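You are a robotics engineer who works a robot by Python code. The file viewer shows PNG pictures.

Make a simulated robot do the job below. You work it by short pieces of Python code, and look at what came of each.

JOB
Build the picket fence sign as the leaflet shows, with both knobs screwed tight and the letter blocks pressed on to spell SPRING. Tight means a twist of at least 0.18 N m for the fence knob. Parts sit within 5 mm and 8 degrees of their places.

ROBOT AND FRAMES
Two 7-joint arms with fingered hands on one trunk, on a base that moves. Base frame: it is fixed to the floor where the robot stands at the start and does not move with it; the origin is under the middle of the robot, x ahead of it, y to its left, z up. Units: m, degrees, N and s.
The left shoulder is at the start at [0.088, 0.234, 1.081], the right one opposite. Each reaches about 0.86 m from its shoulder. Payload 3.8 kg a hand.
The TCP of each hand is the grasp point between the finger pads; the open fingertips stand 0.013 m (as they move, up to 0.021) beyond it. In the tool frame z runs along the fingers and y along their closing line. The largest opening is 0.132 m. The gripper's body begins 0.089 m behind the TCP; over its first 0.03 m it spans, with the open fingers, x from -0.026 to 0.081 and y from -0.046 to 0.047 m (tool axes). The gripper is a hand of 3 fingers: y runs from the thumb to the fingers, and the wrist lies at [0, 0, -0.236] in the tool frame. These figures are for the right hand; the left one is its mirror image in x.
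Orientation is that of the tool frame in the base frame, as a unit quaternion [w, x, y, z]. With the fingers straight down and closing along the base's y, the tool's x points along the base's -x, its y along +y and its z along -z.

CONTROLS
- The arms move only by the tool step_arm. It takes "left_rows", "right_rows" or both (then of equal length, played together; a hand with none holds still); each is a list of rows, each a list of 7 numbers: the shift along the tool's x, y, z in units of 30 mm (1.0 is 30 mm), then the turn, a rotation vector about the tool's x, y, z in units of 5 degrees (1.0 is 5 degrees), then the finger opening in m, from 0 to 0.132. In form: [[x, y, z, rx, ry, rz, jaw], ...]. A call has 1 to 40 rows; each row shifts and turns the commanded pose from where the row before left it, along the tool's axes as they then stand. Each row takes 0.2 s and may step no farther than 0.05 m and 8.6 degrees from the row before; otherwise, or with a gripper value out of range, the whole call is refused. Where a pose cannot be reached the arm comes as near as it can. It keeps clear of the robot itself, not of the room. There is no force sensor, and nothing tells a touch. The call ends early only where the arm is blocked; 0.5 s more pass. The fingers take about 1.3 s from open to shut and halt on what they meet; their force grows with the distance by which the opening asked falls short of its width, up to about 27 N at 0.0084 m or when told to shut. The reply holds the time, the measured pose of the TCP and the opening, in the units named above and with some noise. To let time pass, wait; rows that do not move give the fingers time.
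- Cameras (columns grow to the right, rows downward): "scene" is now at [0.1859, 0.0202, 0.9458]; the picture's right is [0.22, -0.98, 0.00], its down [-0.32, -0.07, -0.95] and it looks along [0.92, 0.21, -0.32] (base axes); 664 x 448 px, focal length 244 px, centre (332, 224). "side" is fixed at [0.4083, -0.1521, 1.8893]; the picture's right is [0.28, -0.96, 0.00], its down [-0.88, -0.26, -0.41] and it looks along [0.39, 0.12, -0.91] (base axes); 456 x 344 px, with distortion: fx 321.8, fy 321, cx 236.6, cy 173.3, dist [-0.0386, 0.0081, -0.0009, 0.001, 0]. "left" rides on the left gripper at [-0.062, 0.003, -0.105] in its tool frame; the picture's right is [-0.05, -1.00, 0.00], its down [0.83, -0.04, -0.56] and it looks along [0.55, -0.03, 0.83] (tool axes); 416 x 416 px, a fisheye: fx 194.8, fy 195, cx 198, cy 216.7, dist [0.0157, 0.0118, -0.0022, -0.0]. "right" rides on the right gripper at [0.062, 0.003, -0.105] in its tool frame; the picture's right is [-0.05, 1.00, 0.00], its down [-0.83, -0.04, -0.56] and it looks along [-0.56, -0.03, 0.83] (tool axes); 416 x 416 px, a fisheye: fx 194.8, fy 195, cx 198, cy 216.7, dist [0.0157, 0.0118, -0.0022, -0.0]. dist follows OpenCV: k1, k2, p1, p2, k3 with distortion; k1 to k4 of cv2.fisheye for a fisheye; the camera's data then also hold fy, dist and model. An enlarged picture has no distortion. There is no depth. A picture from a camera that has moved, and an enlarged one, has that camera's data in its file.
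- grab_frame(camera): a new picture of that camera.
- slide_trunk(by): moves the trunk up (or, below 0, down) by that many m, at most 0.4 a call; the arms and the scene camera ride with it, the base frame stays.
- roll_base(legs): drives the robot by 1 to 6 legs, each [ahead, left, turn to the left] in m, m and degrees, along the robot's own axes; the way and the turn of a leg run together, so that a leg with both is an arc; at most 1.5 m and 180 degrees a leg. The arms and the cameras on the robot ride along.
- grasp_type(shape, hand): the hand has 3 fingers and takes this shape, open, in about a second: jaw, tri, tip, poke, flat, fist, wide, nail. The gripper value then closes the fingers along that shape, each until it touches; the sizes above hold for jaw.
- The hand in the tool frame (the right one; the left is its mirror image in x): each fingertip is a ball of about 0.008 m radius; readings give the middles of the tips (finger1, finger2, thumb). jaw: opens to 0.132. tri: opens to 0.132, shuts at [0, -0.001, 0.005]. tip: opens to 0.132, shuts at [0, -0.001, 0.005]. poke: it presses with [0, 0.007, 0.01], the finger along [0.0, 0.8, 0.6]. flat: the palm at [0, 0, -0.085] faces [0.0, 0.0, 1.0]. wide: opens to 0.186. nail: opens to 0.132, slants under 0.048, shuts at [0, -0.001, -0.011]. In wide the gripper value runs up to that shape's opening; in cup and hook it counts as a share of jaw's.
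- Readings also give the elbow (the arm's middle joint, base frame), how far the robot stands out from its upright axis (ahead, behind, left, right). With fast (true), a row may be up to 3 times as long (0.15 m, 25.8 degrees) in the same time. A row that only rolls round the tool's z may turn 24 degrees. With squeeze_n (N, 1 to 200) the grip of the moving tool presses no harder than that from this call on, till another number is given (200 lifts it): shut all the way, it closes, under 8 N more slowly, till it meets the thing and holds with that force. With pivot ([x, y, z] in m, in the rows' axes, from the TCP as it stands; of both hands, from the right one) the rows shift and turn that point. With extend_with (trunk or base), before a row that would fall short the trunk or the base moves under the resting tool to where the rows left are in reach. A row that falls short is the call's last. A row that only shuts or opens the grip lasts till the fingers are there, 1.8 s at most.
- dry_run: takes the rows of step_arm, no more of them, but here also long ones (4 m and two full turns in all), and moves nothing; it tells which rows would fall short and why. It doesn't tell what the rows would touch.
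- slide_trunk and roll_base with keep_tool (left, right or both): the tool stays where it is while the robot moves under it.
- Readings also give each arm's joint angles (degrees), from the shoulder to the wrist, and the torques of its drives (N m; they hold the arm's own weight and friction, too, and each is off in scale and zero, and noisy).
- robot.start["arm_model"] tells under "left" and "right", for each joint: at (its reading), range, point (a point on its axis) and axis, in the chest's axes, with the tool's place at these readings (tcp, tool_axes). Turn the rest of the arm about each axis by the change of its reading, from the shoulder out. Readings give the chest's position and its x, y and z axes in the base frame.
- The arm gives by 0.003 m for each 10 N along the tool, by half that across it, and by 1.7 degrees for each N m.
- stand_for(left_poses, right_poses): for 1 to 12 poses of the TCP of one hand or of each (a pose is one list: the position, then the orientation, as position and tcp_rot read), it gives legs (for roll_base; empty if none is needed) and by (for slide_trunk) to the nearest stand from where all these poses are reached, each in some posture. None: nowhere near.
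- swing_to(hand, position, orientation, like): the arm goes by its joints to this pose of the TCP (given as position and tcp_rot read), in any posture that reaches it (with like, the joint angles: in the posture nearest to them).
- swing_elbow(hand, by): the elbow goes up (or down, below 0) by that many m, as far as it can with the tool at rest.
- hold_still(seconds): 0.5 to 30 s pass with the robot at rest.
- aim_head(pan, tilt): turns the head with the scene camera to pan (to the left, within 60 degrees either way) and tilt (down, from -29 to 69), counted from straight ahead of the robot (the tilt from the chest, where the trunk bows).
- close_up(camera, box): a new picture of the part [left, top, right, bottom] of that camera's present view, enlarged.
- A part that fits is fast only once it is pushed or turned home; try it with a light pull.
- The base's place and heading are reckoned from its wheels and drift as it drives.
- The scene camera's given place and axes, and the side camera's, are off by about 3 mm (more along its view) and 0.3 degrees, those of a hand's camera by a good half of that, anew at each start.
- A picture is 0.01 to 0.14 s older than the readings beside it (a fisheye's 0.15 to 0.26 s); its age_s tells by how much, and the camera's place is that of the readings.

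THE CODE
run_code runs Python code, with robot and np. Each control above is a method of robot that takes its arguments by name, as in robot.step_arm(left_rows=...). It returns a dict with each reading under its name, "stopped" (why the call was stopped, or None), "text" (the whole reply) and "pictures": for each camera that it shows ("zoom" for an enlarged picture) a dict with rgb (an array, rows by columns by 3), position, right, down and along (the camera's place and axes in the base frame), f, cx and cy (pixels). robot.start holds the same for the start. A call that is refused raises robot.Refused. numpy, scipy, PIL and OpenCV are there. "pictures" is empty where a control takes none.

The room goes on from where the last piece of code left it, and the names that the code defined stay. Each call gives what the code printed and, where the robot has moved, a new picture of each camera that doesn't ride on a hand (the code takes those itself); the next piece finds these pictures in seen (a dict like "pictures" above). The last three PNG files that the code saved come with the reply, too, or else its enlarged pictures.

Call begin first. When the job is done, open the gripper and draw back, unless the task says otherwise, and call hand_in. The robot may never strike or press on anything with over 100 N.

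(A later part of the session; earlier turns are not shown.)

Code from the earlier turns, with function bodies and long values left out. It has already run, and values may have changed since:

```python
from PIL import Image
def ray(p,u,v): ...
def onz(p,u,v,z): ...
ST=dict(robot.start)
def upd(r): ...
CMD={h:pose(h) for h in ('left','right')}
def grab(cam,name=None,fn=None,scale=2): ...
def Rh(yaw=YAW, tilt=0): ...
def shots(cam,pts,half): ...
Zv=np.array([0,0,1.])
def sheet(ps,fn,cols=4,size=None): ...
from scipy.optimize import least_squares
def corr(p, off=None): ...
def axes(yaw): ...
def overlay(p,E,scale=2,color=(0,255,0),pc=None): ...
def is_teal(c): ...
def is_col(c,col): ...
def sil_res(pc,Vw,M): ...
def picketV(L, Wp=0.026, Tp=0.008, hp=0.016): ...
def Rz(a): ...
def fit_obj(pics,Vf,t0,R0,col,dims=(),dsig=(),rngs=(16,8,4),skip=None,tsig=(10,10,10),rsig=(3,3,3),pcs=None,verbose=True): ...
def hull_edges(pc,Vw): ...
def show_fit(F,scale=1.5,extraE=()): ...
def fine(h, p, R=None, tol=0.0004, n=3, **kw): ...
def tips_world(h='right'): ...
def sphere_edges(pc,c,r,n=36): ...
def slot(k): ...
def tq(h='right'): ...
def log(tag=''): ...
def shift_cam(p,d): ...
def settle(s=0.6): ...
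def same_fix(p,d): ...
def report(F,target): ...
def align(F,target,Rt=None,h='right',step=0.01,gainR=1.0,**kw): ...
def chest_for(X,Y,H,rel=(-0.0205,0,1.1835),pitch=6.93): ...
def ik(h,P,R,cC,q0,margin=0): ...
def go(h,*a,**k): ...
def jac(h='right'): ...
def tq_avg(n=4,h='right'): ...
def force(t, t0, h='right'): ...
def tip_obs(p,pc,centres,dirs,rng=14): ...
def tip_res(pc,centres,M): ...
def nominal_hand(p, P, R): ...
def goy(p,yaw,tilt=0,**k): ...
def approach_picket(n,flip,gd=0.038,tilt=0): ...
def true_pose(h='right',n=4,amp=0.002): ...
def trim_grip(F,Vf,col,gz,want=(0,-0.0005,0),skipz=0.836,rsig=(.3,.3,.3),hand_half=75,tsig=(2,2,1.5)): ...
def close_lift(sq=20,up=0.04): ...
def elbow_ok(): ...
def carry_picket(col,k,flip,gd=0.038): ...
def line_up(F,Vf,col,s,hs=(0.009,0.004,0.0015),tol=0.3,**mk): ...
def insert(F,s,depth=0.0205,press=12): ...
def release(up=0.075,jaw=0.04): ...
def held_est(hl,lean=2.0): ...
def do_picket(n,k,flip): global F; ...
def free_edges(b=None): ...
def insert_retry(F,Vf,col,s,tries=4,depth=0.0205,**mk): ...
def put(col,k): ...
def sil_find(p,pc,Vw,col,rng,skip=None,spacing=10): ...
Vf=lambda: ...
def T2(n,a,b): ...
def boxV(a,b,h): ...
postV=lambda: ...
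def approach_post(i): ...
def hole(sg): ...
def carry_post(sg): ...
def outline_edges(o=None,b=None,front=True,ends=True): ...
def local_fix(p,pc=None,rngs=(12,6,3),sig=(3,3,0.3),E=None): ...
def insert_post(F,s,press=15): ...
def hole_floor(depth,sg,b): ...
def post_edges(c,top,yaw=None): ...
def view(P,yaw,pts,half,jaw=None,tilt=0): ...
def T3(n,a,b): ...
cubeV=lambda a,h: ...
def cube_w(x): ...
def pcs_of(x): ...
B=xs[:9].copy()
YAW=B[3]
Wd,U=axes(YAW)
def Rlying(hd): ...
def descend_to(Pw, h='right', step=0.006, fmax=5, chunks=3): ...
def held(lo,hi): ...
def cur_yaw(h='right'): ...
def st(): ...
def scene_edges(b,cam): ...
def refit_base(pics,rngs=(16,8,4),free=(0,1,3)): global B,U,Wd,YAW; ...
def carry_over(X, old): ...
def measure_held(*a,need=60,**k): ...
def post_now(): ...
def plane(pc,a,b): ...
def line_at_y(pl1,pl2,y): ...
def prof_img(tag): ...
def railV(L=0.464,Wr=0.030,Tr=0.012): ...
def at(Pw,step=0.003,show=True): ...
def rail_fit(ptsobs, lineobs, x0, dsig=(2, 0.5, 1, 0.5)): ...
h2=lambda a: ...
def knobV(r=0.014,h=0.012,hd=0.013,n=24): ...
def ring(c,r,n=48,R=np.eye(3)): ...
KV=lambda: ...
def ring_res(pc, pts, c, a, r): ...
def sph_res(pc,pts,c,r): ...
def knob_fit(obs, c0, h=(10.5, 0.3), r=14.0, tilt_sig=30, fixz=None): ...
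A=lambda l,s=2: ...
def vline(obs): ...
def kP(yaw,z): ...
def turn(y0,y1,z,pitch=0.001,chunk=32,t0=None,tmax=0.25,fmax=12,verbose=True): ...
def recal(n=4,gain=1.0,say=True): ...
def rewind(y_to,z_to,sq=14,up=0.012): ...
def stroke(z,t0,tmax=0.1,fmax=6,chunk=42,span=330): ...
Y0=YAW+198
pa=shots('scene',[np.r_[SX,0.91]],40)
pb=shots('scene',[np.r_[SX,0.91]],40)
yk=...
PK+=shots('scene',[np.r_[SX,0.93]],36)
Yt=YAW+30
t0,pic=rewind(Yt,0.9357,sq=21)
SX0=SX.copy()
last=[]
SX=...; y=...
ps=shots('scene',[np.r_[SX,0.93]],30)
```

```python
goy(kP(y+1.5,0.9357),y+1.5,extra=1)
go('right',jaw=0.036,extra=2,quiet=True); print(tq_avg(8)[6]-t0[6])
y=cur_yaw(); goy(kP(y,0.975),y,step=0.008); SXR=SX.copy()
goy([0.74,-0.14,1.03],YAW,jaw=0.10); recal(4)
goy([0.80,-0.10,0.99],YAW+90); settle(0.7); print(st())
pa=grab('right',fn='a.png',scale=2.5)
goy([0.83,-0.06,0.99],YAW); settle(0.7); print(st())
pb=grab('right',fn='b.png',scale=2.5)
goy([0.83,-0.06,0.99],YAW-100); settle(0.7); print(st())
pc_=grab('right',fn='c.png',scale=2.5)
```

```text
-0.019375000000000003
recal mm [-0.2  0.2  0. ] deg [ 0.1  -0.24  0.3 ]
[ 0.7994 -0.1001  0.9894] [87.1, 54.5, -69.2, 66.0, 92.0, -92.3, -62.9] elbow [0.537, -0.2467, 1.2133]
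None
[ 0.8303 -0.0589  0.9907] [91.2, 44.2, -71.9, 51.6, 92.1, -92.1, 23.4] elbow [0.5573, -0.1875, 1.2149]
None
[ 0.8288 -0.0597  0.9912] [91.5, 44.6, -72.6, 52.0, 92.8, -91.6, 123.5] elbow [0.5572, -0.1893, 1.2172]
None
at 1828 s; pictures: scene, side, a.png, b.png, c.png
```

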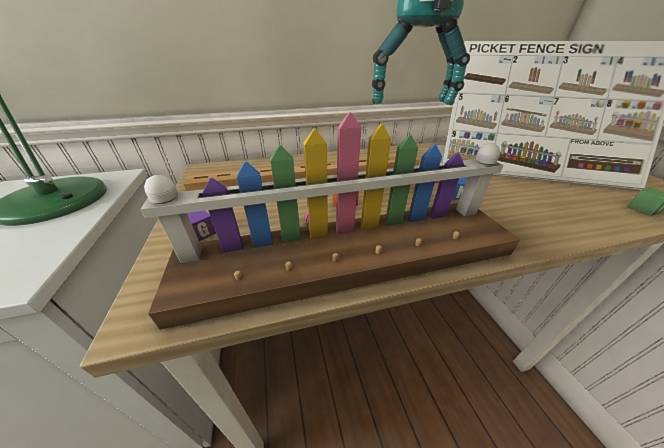

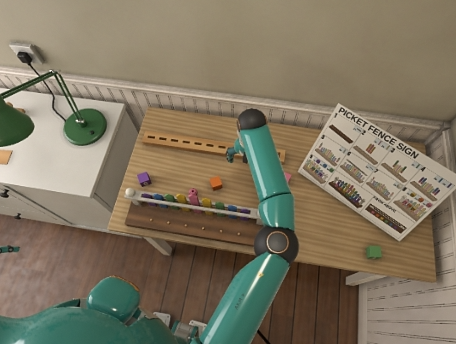

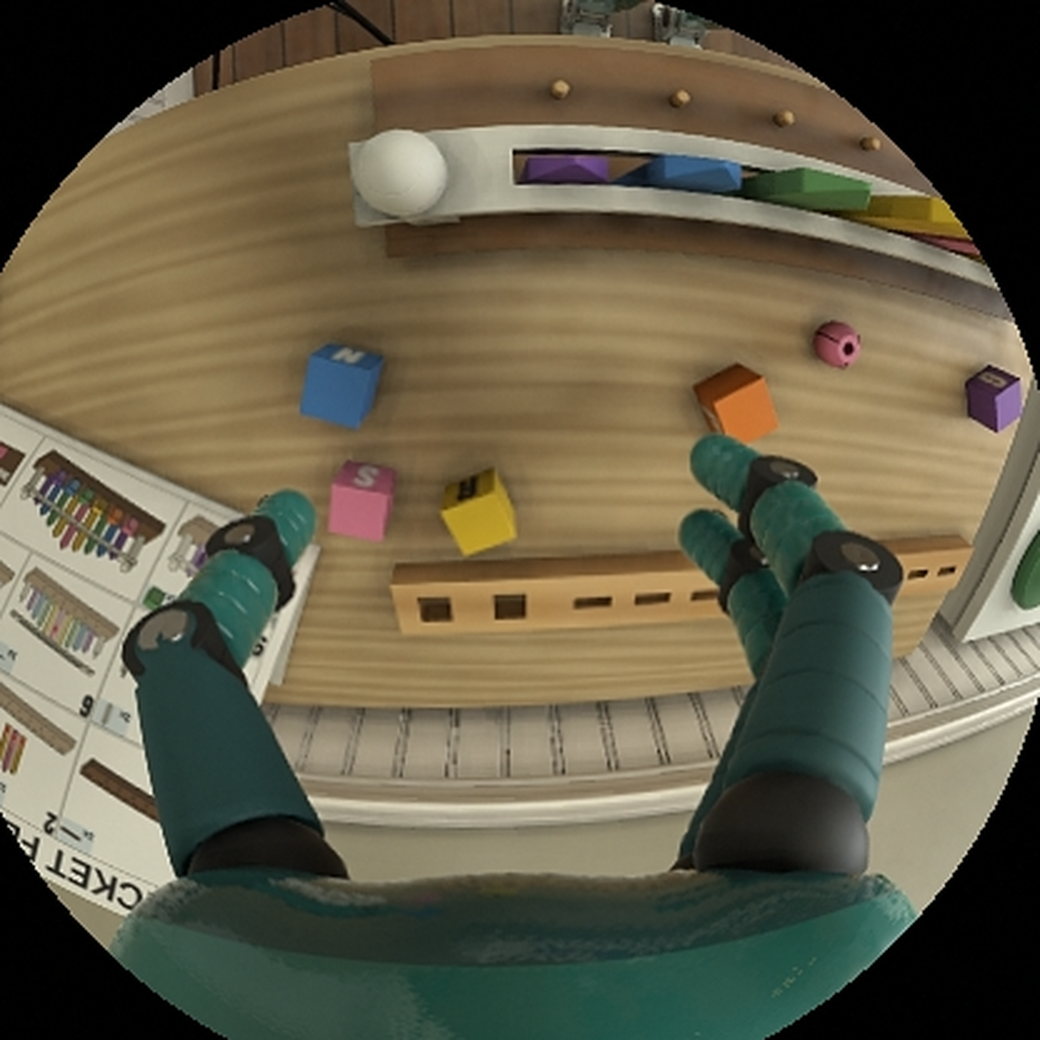

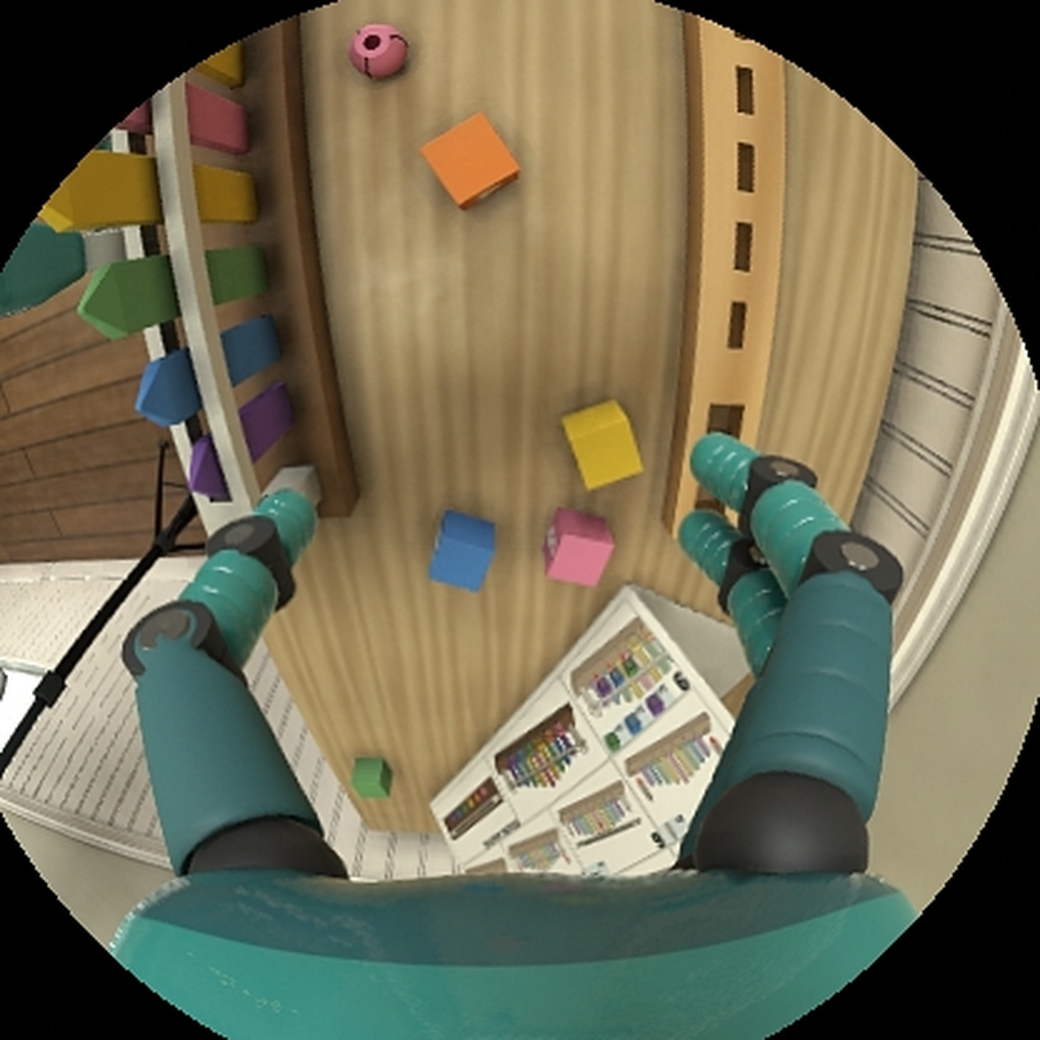

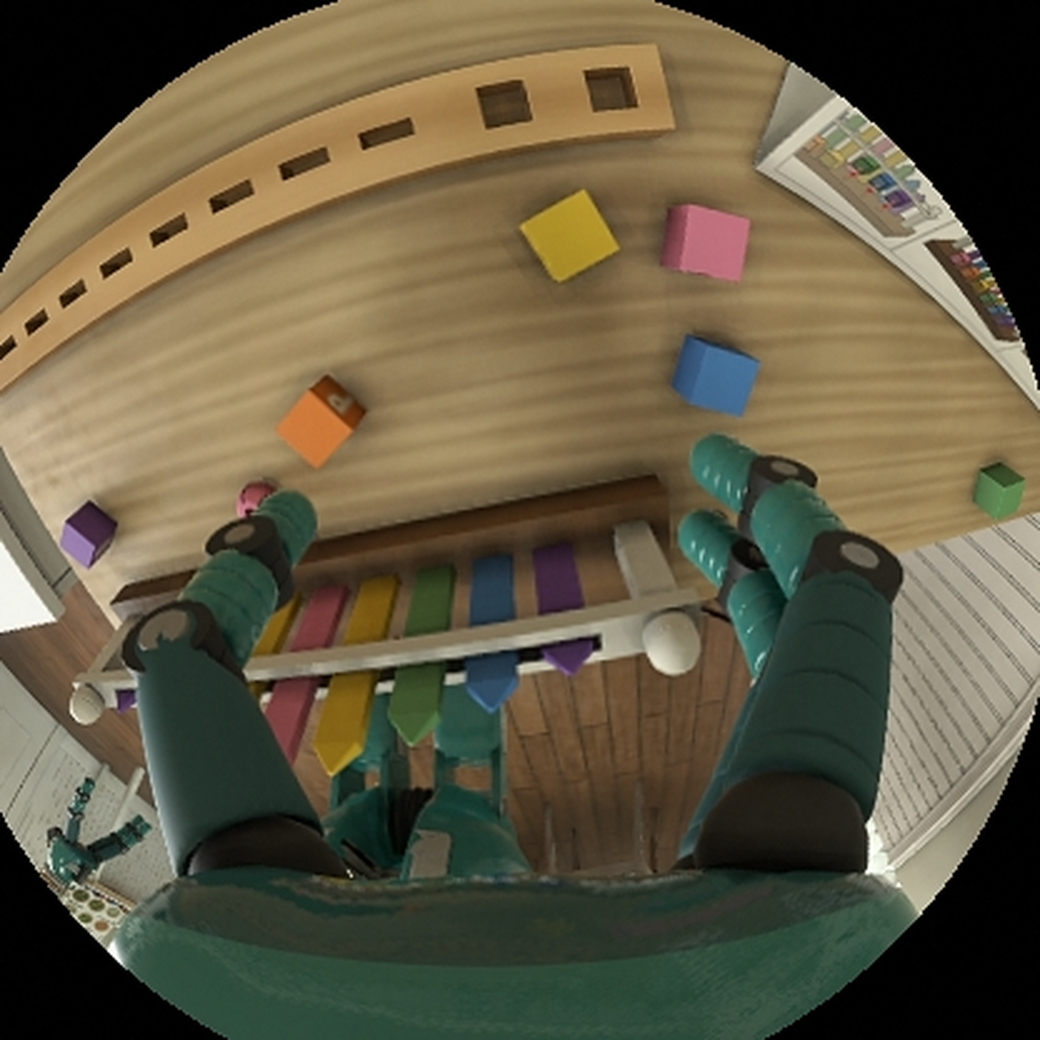

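```python
BL={'S':([0.886,-0.19],'pink',-5),'R':([0.897,-0.1057],'yellow',27),'N':([0.80,-0.19],'blue',-8),'P':([0.81,0.025],'orange',40)}
pts=[np.r_[v[0],0.82] for v in BL.values()]
vs=[]
vs.append(view([0.83,-0.06,0.99],YAW-100,pts,26))
vs.append(view([0.85,-0.10,0.99],YAW,pts,26,jaw=0.125))
prof=shots('scene',[[0.85,-0.10,1.10]],110); Pprof=CMD['right'][0].copy()
vs.append(view([0.80,-0.12,0.99],YAW+90,pts,26))
sheet(vs[0]+vs[1]+vs[2],'a.png',4,size=330)
E=[]
for zz in np.arange(0,0.25,0.02): E.append((Pprof+Zv*zz-U*0.05,Pprof+Zv*zz+U*0.1))
for xx in np.arange(-0.05,0.101,0.025): E.append((Pprof+U*xx,Pprof+Zv*0.24+U*xx))
overlay(prof[0],E,2).save('b.png')
```

```text
at 1840 s; pictures: scene, side, a.png, b.png
```

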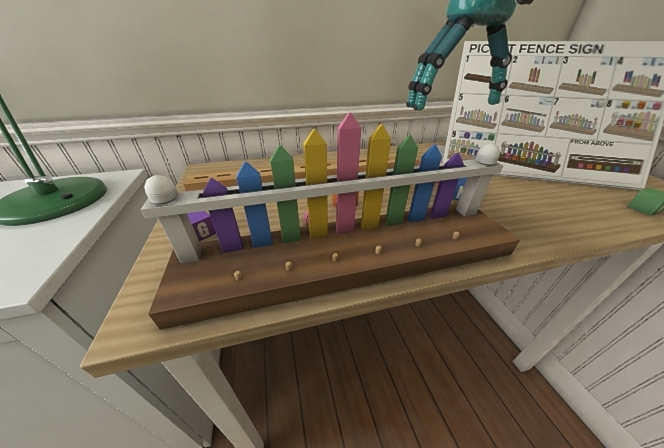

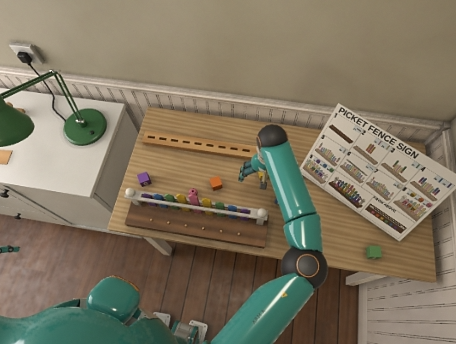

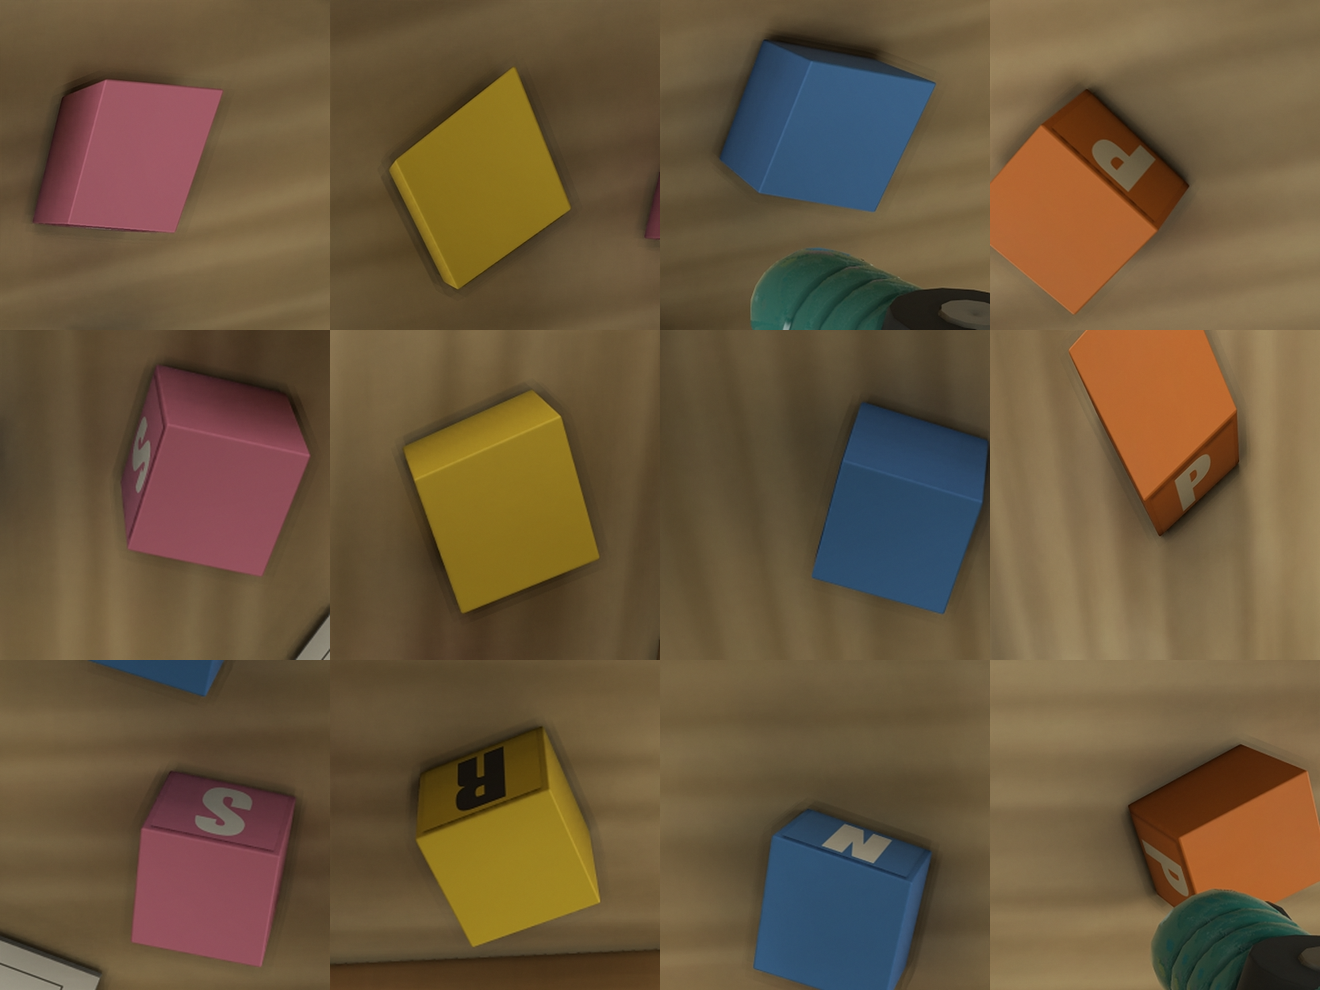

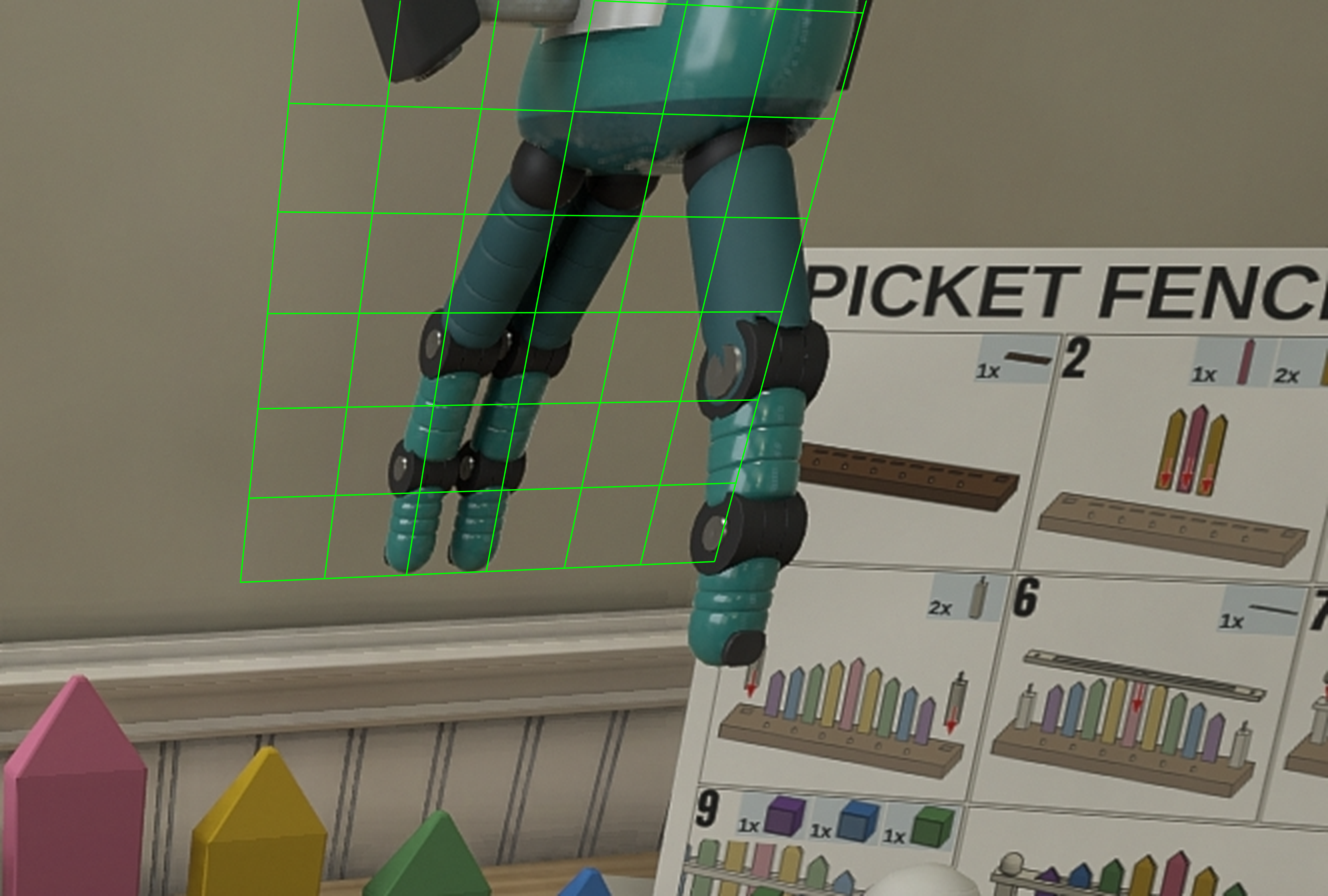

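```python
BLK={}
CV=lambda a=0.0358:boxV(a,a,a)
ims=[]
for i,(k,(c,col,yw)) in enumerate(BL.items()):
    F=fit_obj([v[i] for v in vs],CV,np.r_[c,0.802],Rz(yw),col,rngs=(40,25,12,6,4),tsig=(10,10,3),rsig=(.01,.01,20))
    BLK[k]=(F['t'],np.degrees(np.arctan2(F['R'][1,0],F['R'][0,0]))); print(k,BLK[k]); ims+=show_fit(F,0.75)
sheet(ims,'a.png',6)
goy([0.82,0.10,1.03],-4,jaw=0.036)
upd(robot.aim_head(pan=-8,tilt=5)); settle(0.7); Pprof=CMD['right'][0].copy(); ex=CMD['right'][1][:,0]
prof=shots('scene',[Pprof+Zv*0.12],130)
E=[]
for zz in np.arange(0,0.25,0.02): E.append((Pprof+Zv*zz-ex*0.06,Pprof+Zv*zz+ex*0.1))
for xx in np.arange(-0.06,0.101,0.02): E.append((Pprof+ex*xx,Pprof+Zv*0.24+ex*xx))
overlay(prof[0],E,2).save('b.png'); print(prof[0]['position'])
upd(robot.aim_head(pan=-12,tilt=36))
```

```text
fit d [ 9.    8.31 -2.93 -0.    0.   -4.08] n/med [(70, 0.15), (75, 0.16), (75, 0.07)]
S (array([ 0.895 , -0.1817,  0.7991]), np.float64(-9.081144341977257))
fit d [ 0.72  1.73 -2.66 -0.    0.    0.69] n/med [(76, 0.17), (78, 0.18), (75, 0.12)]
R (array([ 0.8977, -0.104 ,  0.7993]), np.float64(27.68787358306713))
fit d [15.79 -1.45 -2.44  0.    0.   -6.4 ] n/med [(59, 0.45), (74, 0.09), (55, 0.07)]
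N (array([ 0.8158, -0.1915,  0.7996]), np.float64(-14.40444782528348))
fit d [ -1.76  -0.91 -16.48  -0.    -0.    51.99] n/med [(1, 0.01), (3, 0.02), (4, 0.54)]
P (array([0.8082, 0.0241, 0.7855]), np.float64(91.9906628322488))
[0.4033 0.1341 1.1098]
at 1846 s; pictures: scene, side, a.png, b.png
```

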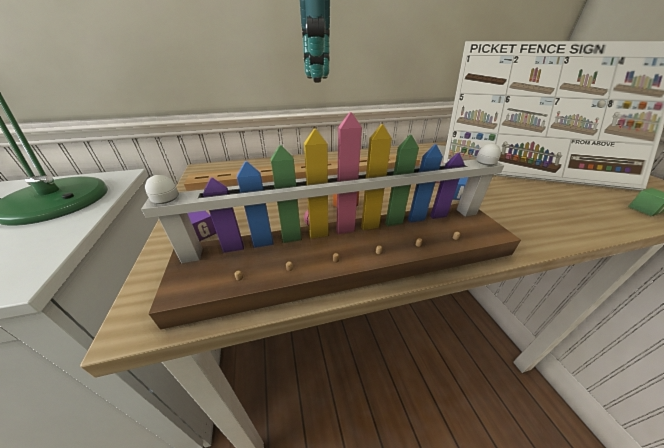

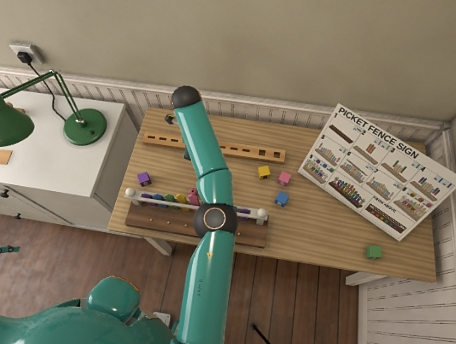

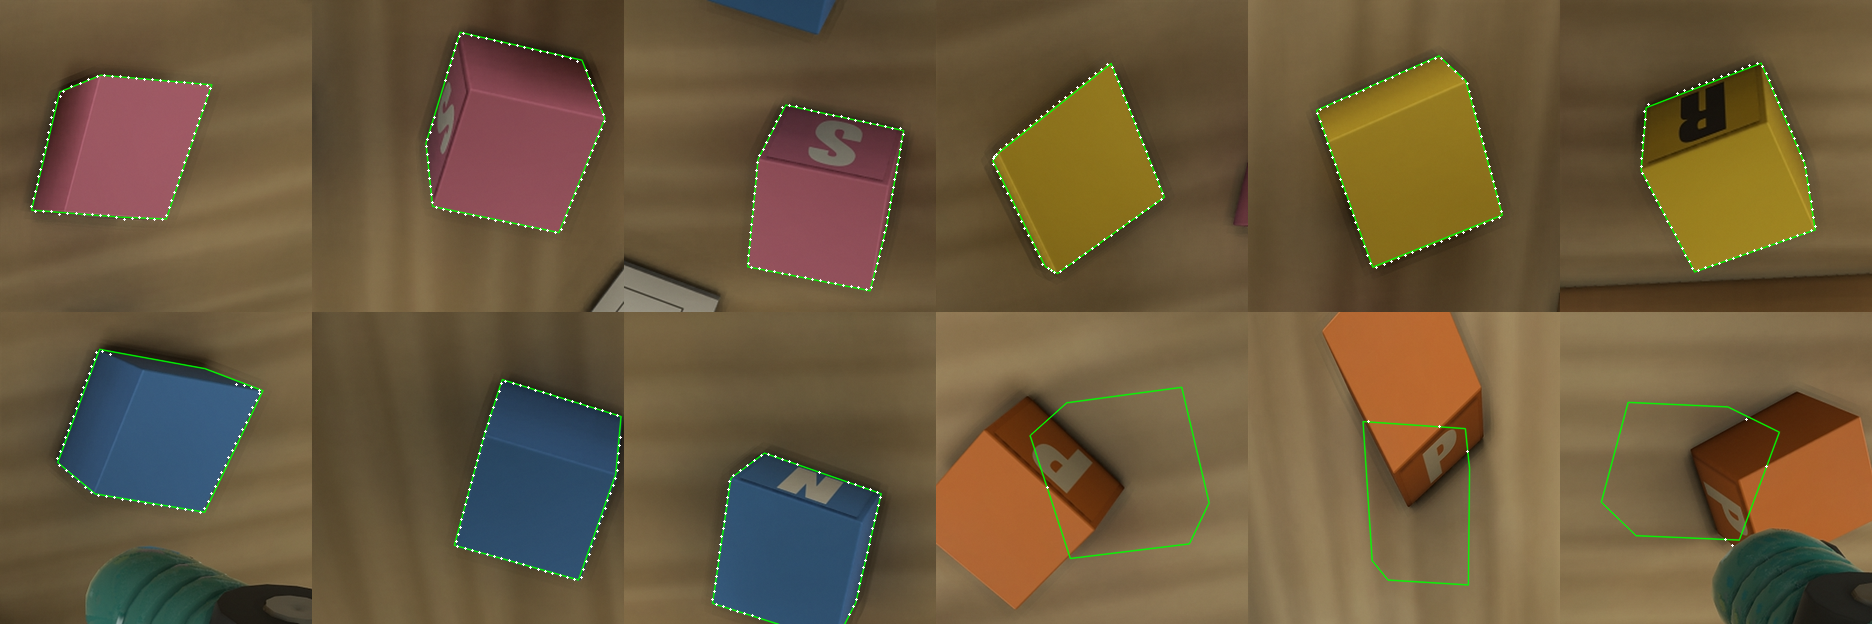

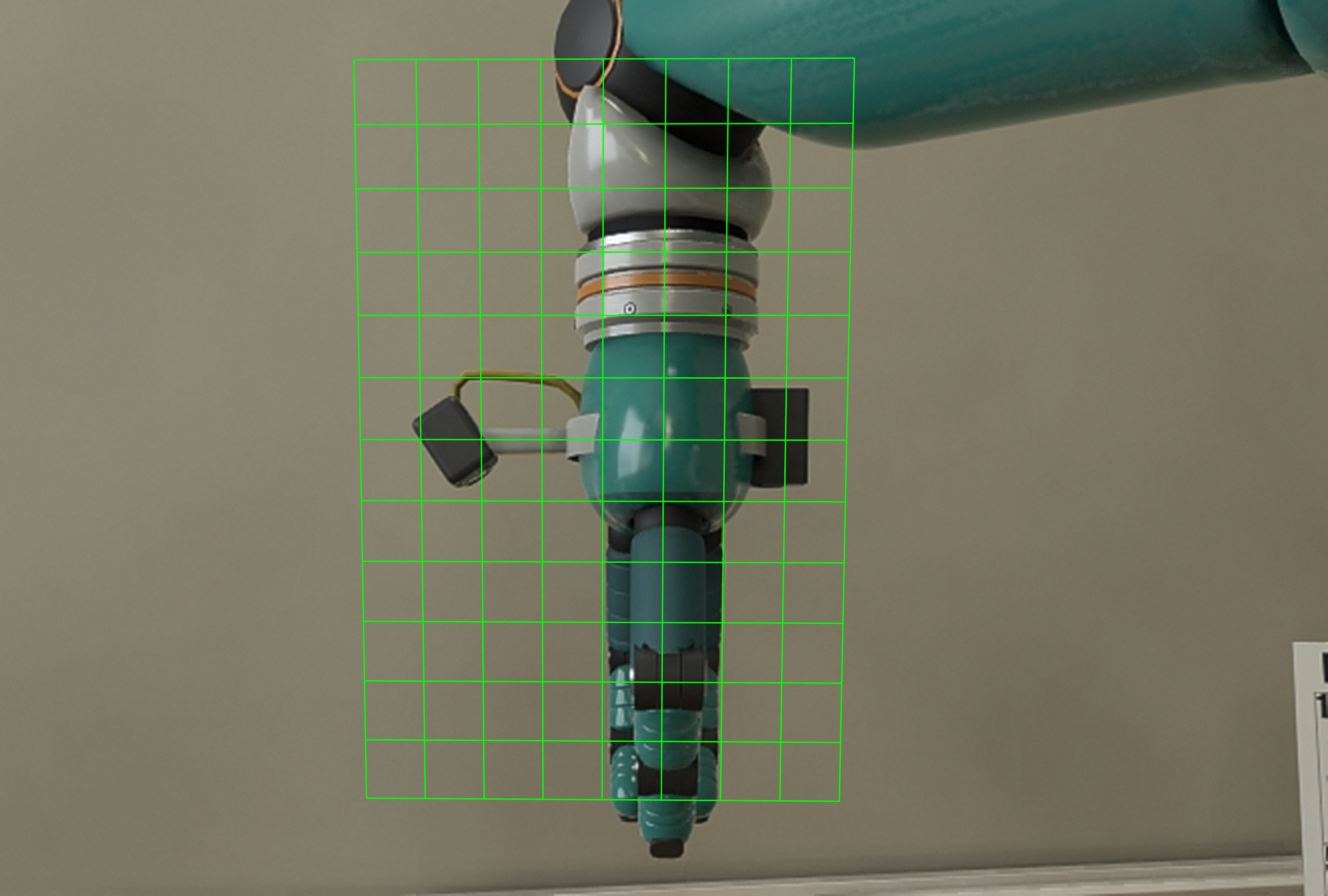

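```python
YP=YAW+90
def peg0(i): return B[:3]/1000-Wd*0.055+U*(0.0597*(3.5-i))+Zv*0.0105
goy([0.70,0.10,1.06],YAW+45,jaw=0.07)
goy(peg0(2)*[1,1,0]+Zv*1.04-Wd*0.01,YP)
pp={}
for j,c in enumerate([1.5,3.5,5.5]):
    Pv=peg0(c)*[1,1,0]+Zv*0.945-Wd*0.012
    if j==0: goy(Pv,YP,step=0.02); recal(4)
    idx=[i for i in range(1,7) if abs(i-c)<2]
    pics=view(Pv,YP,[peg0(i) for i in idx],13); print(st())
    for i,p in zip(idx,pics): pp.setdefault(i,[]).append(p)
sheet([overlay(p,ring(peg0(i),0.004)+ring(peg0(i)-Zv*0.0105,0.004),0.8) for i in pp for p in pp[i]],'a.png',5)
```

```text
recal mm [-1.2  0.4  2.2] deg [-0.12  0.11  0.02]
[0.6024 0.182  0.9457] [90.3, 30.1, -72.3, 97.2, 87.4, -90.0, -7.6] elbow [0.5705, -0.1156, 1.1872]
None
[0.6171 0.0642 0.9454] [84.3, 49.5, -70.8, 109.6, 88.2, -88.7, -15.3] elbow [0.5502, -0.227, 1.1886]
None
[ 0.6324 -0.0547  0.9445] [78.1, 67.9, -68.7, 113.7, 90.1, -85.8, -30.1] elbow [0.49, -0.3171, 1.2046]
None
at 1864 s; pictures: scene, side, a.png
```

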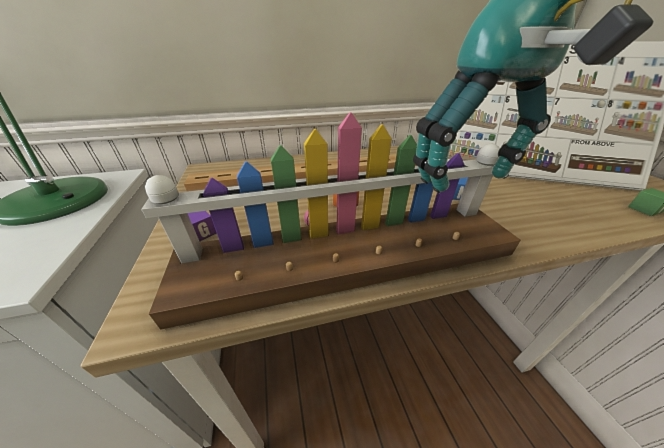

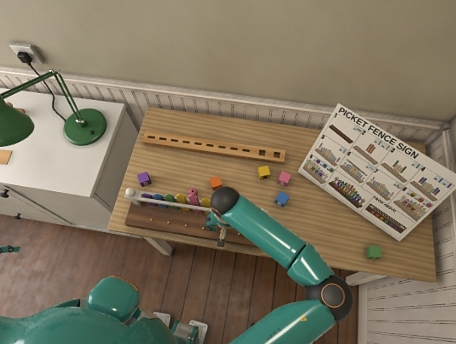

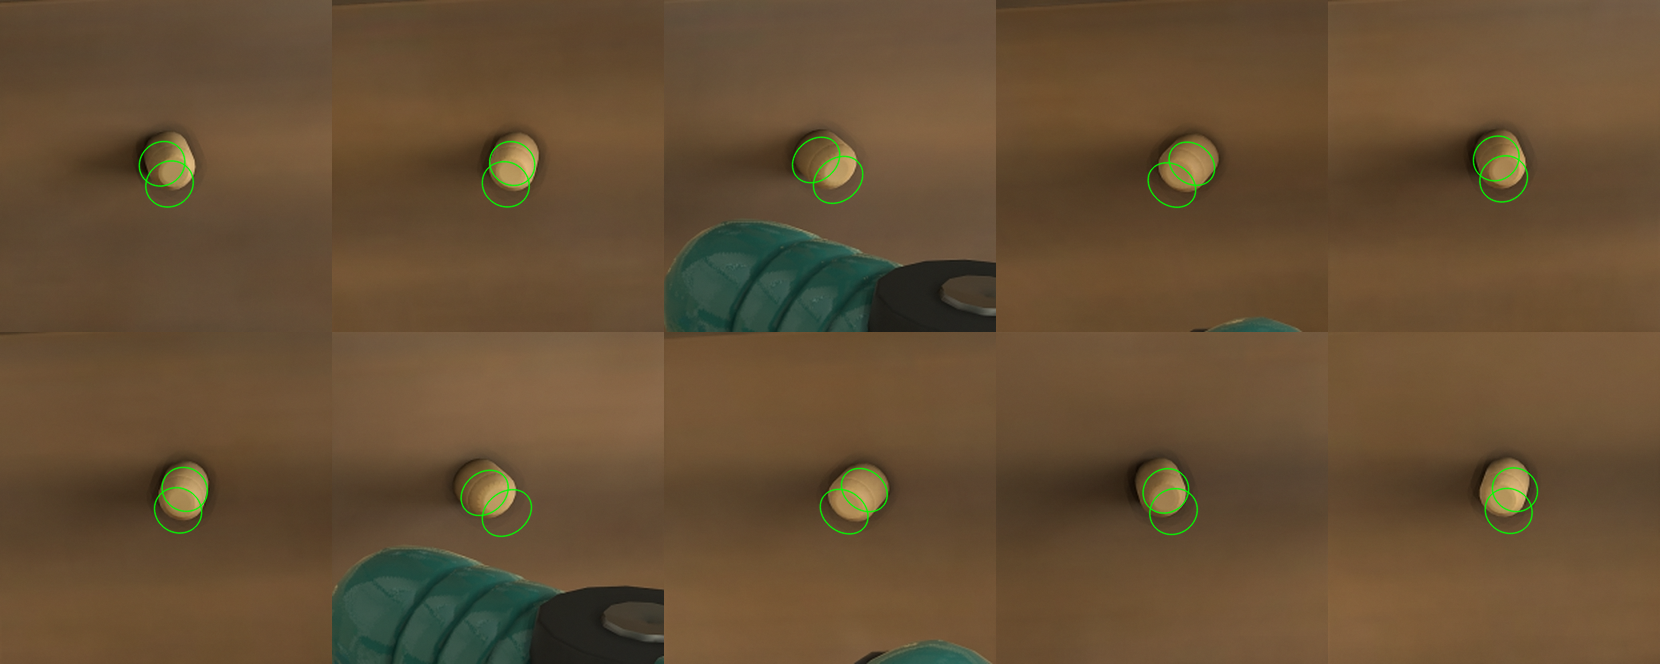

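```python
allp=[(i,p) for i in pp for p in pp[i]]
sheet([Image.fromarray(p['rgb']).crop((170,150,270,250)).resize((300,300),Image.BICUBIC) for i,p in allp],'a.png',5)
pscn=shots('scene',[peg0(i)-Zv*0.005 for i in range(1,7)],14)
sheet([overlay(p,ring(peg0(i+1)-Wd*0.002,0.004)+ring(peg0(i+1)-Wd*0.002-Zv*0.0105,0.004),1) for i,p in enumerate(pscn)],'b.png',3)
```

```text
at 1864 s; pictures: a.png, b.png
```

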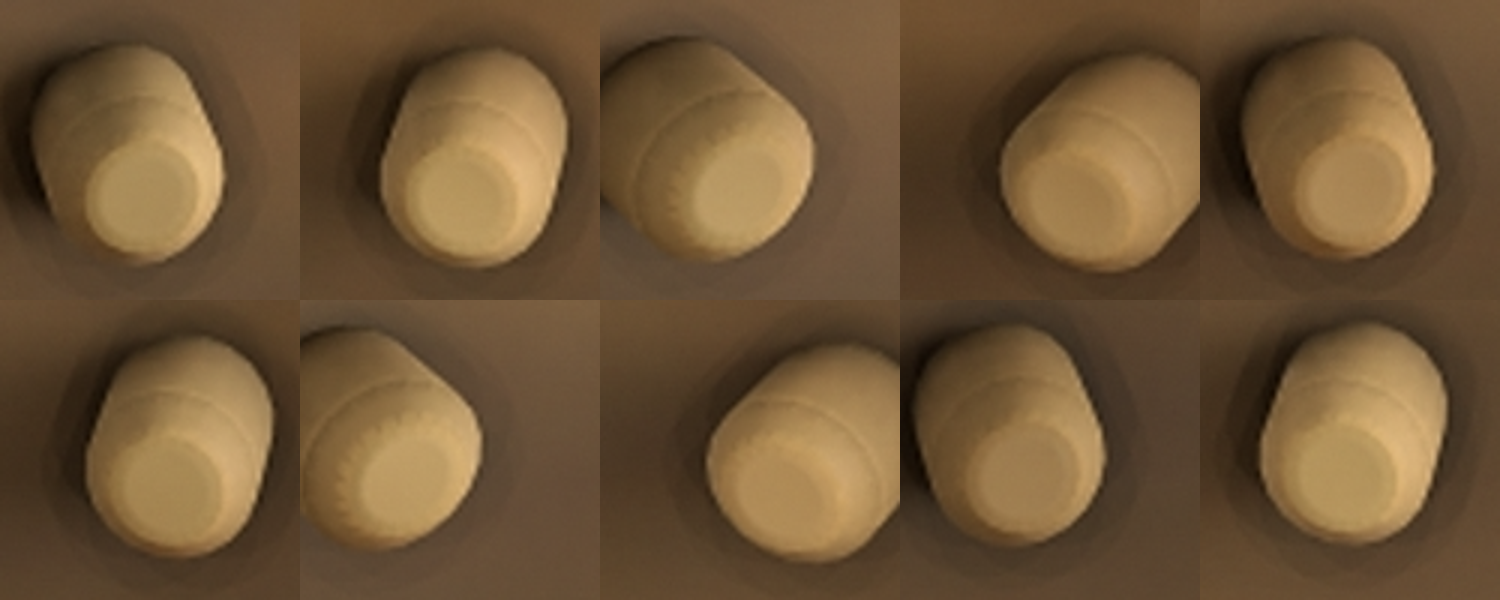

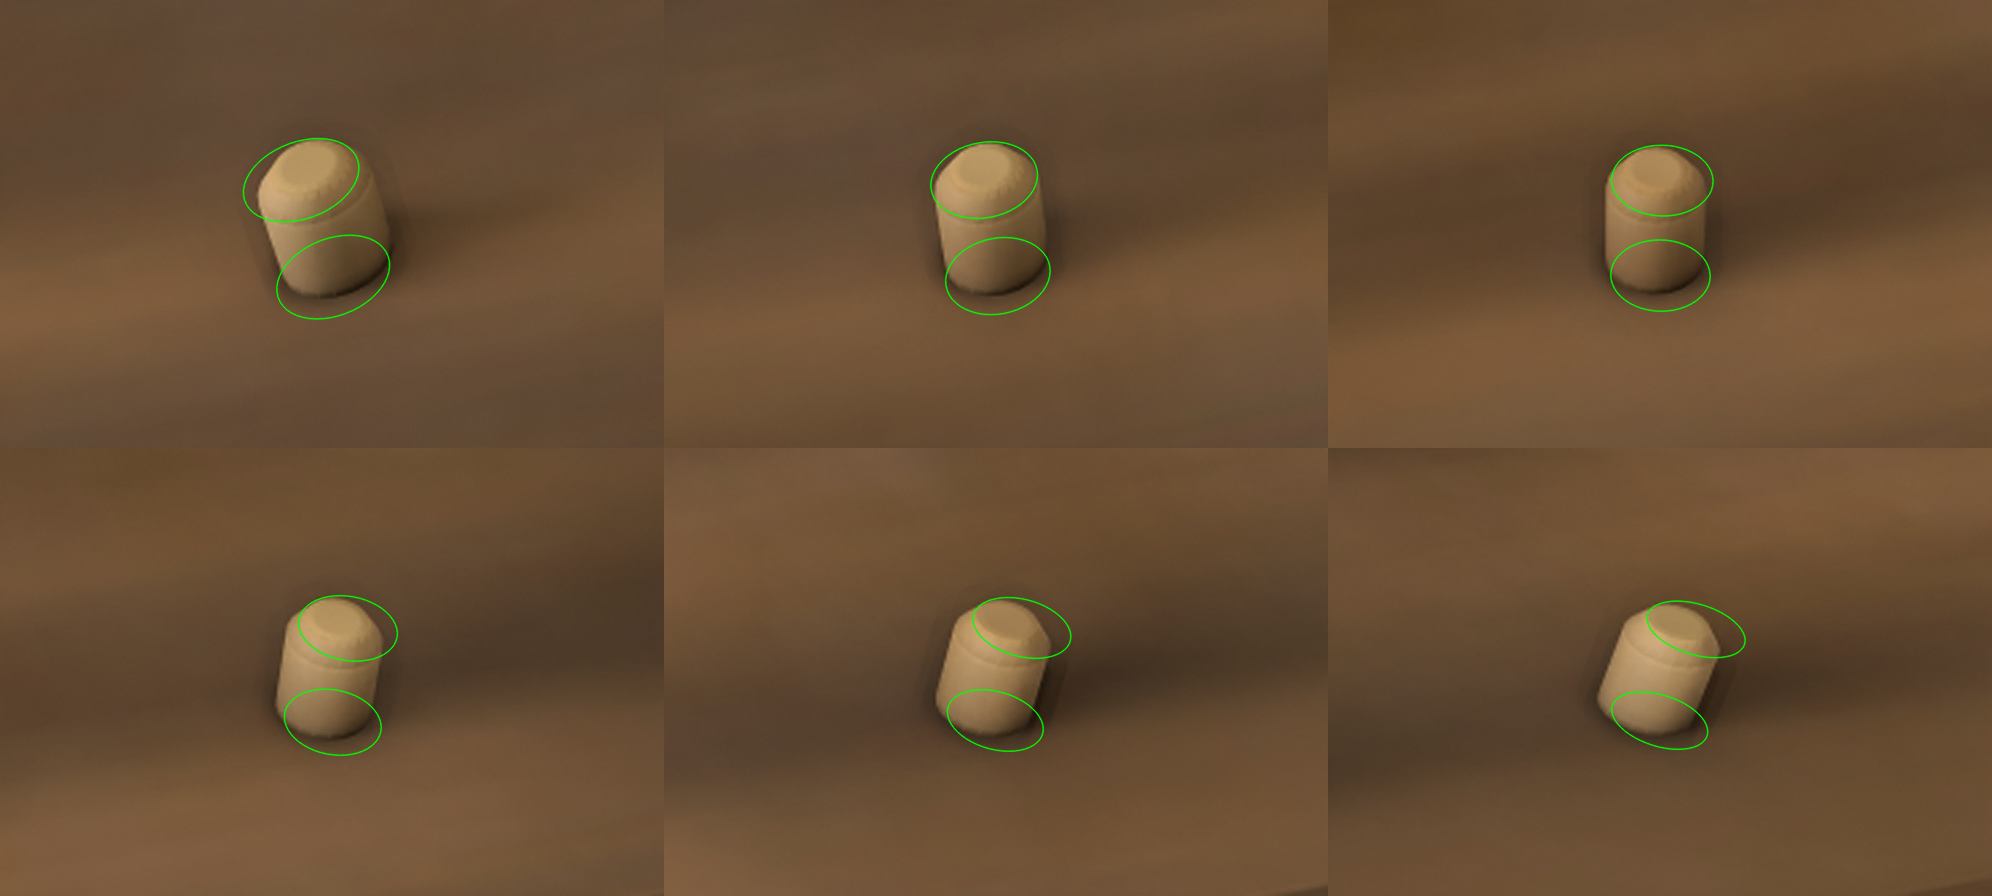

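```python
clk=[(144,197),(162,200),(140,187),(168,200),(151,187),(170,190),(106,185),(182,192),(122,175),(146,178)]
obs=[(i,corr(p),170+c[0]/3,150+c[1]/3) for (i,p),c in zip(allp,clk)]
def pegm(x,i): 
    w,u=axes(x[3]); return np.array(x[:3])/1000+u*(x[4]/1000*(3.5-i))
def f(x):
    r=[]
    for i,pc,u,v in obs:
        o,d=ray(pc,u,v); w=pegm(x,i)-o; r+=list((w-(w@d)*d)*1000)
    return np.array(r)
s=least_squares(f,np.r_[peg0(3.5)*1000,YAW,60.]); PG=s.x; print(PG.round(2), np.abs(s.fun).max().round(2), (pegm(PG,3.5)-B[:3]/1000)@np.array([Wd,U,Zv]).T)
for i,pc,u,v in obs: print(i,((onz(pc,u,v,PG[2]/1000)-pegm(PG,i))@np.array([Wd,U]).T*1000).round(2))
# a second set with the camera on the left and right, for the depth direction
p2=[]
for c,dy in ((2,0),(5,180)):
    Pv=peg0(c)*[1,1,0]+Zv*1.02-Wd*0.02
    goy(CMD['right'][0]*[1,1,0]+Zv*1.02,cur_yaw())
    idx=[c-1,c,c+1]; p2+=list(zip(idx,view(Pv,YAW+dy,[pegm(PG,i) for i in idx],10,jaw=0.09)))
sheet([overlay(p,ring(pegm(PG,i),0.0023),1).crop((158,158,258,258)).resize((300,300),Image.BICUBIC) for i,p in p2],'a.png',3)
```

```text
[627.98  65.16 841.82   7.66  60.22] 0.48 [-0.0556  0.      0.0068]
1 [-0.13 -0.04]
2 [-0.06 -0.17]
2 [0.11 0.32]
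3 [-0.2  -0.46]
3 [0.28 0.27]
4 [0.53 0.4 ]
4 [-0.25 -0.35]
5 [0.41 0.3 ]
5 [-0.47 -0.34]
6 [-0.2  -0.02]
at 1877 s; pictures: scene, side, a.png
```

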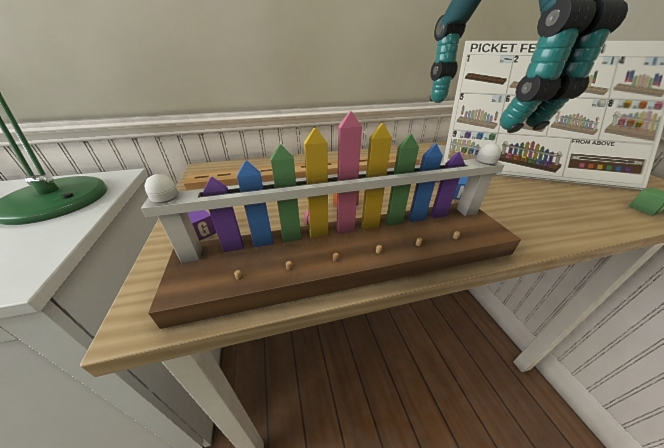

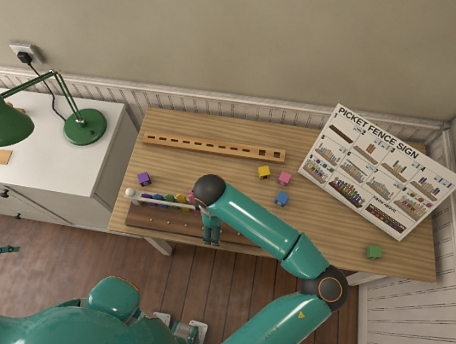

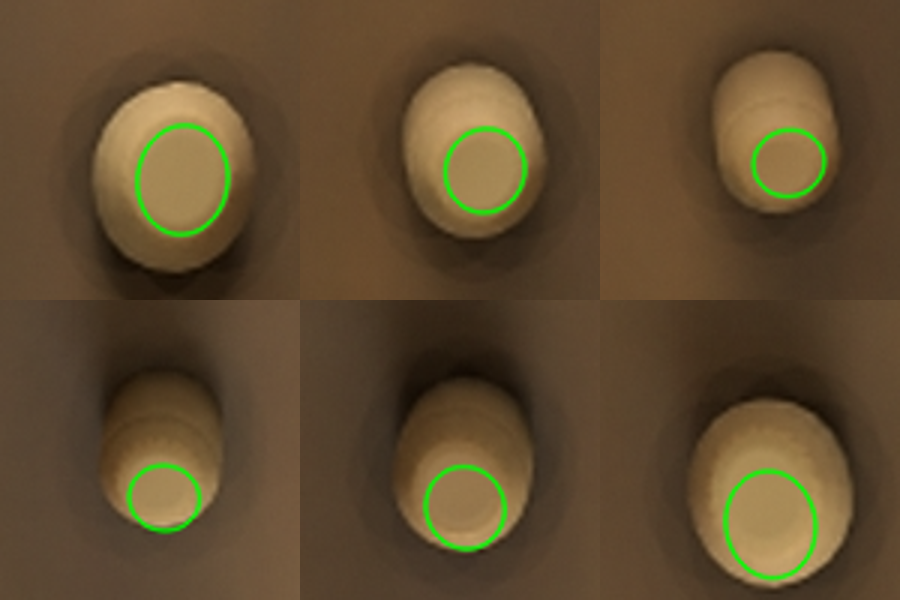

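```python
peg=lambda i:pegm(PG,i)
ZT=0.7995; CA=0.0358
COL=dict(S='pink',P='orange',R='yellow',I='green',N='blue',G='purple')
def cyaw(R): return np.degrees(np.arctan2(R[1,0],R[0,0]))
def look_block(k,half=45,rngs=(25,12,6,4)):
    t,yb=BLK[k]; Pt,Rt_=true_pose(n=2)
    ph=[nominal_hand(p,Pt,Rt_) for p in shots('right',[t+Zv*0.018],half)]
    F=fit_obj(ph,CV,np.r_[t[:2],ZT],Rz(yb),COL[k],rngs=rngs,tsig=(10,10,.3),rsig=(.01,.01,20))
    yn=yb+((cyaw(F['R'])-yb+180)%360-180)
    print(k,'at',F['t'],round(yn,2),'was',t,round(yb,2)); return F,yn,Pt-CMD['right'][0]
def approach(k,tilt=0,g=0.009,zh=0.885):
    t,yb=BLK[k]; yt=yb+90
    goy([t[0],t[1],0.97],yt,tilt,jaw=0.052,step=0.025); recal(4)
    goy([t[0],t[1],zh],yt,tilt,step=0.015,extra=1)
    F,yb,off=look_block(k); assert len(F['Ms'][0])>35 and np.linalg.norm(F['t'][:2]-t[:2])<0.006
    BLK[k]=(F['t'],yb); yt=yb+90; R=Rh(yt,tilt)
    Pg=F['t']+Zv*(CA-g)-R[:,2]*0.005+R[:,1]*0.0005
    goy([Pg[0],Pg[1],0.862],yt,tilt,step=0.01,extra=1)
    ok=descend_to(Pg,fmax=3); assert ok
    F2,yb2,off=look_block(k,half=60,rngs=(12,6,4)); print('in tool',((F2['t']+Zv*(CA-g)-CMD['right'][0]-off)@R*1000).round(1)); print(st())
    return F,F2
goy([0.66,-0.06,1.06],cur_yaw())
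goy([0.85,-0.16,1.04],BLK['S'][1]+90,jaw=0.052)
F,F2=approach('S'); sheet(show_fit(F,1.5)+show_fit(F2,1.5),'a.png',2)
```

```text
clock: 1883.1
left_position: [0.3069, 0.5801, 0.8801]
left_tcp_rot: [-0.129, -0.659, 0.72, -0.175]
left_gripper_width: 0.132
left_shape: jaw
left_fingertips: [[-0.012, 0.0746, 0.0048], [0.0126, 0.0738, 0.0055], [0.0, -0.0746, 0.0041]]
left_joint angles: [47.7, 128.0, -95.9, 125.6, -42.5, 40.0, -39.8]
left_joint torques: [1.92, 10.72, 3.09, -1.08, 0.14, 0.19, -0.13]
left_elbow: [0.1277, 0.6476, 1.3402]
right_position: [0.8654, -0.1684, 1.0148]
right_tcp_rot: [0.001, 0.078, 0.997, 0.0]
right_gripper_width: 0.0527
right_shape: jaw
right_fingertips: [[0.0124, 0.0342, 0.0045], [-0.0122, 0.0341, 0.0048], [-0.0001, -0.0351, 0.0045]]
right_joint angles: [96.4, 35.8, -74.5, 10.2, 91.8, -94.6, -81.7]
right_joint torques: [19.35, 5.66, 1.1, -0.31, -0.13, 0.05, 0.15]
right_elbow: [0.5678, -0.1341, 1.2258]
right hand out of reach, approached as far as the arm can: row 2 (row 2: the arm is stretched; short by 0.014 m and 0.0 degrees)
right joints allow a turn about the tool's z of: [250.0, -90.0]
trunk travel left (down, up): [-0.482, -0.001]
robot x, y, heading: [0.2035, 0.1308, 4.8]
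stands out: [0.673, 0.28, 0.602, 0.427]
chest position: [0.1838, 0.1261, 1.1836]
chest axes: [[0.9893, 0.0869, -0.117], [-0.0875, 0.9962, 0.0003], [0.1166, 0.0099, 0.9931]]
head pan, tilt: [-12.0, 36.0]
Traceback (most recent call last):
  File "code148", line 13, in approach
    goy([t[0],t[1],0.97],yt,tilt,jaw=0.052,step=0.025); recal(4)
    ~~~^^^^^^^^^^^^^^^^^^^^^^^^^^^^^^^^^^^^^^^^^^^^^^^
  File "code37", line 14, in goy
    for i in range(1,n+1): r=go('right',p0+(p-p0)*i/n,Rh(y0+(yaw-y0)*i/n,tilt),**k)
                             ~~^^^^^^^^^^^^^^^^^^^^^^^^^^^^^^^^^^^^^^^^^^^^^^^^^^^^
  File "code31", line 6, in go
    r=_go(h,*a,**k)
  File "code16", line 18, in go
    print(r['text']); resync(h); raise RuntimeError('fell short')
                                 ^^^^^^^^^^^^^^^^^^^^^^^^^^^^^^^^
RuntimeError: fell short
at 1883 s; pictures: scene, side
```

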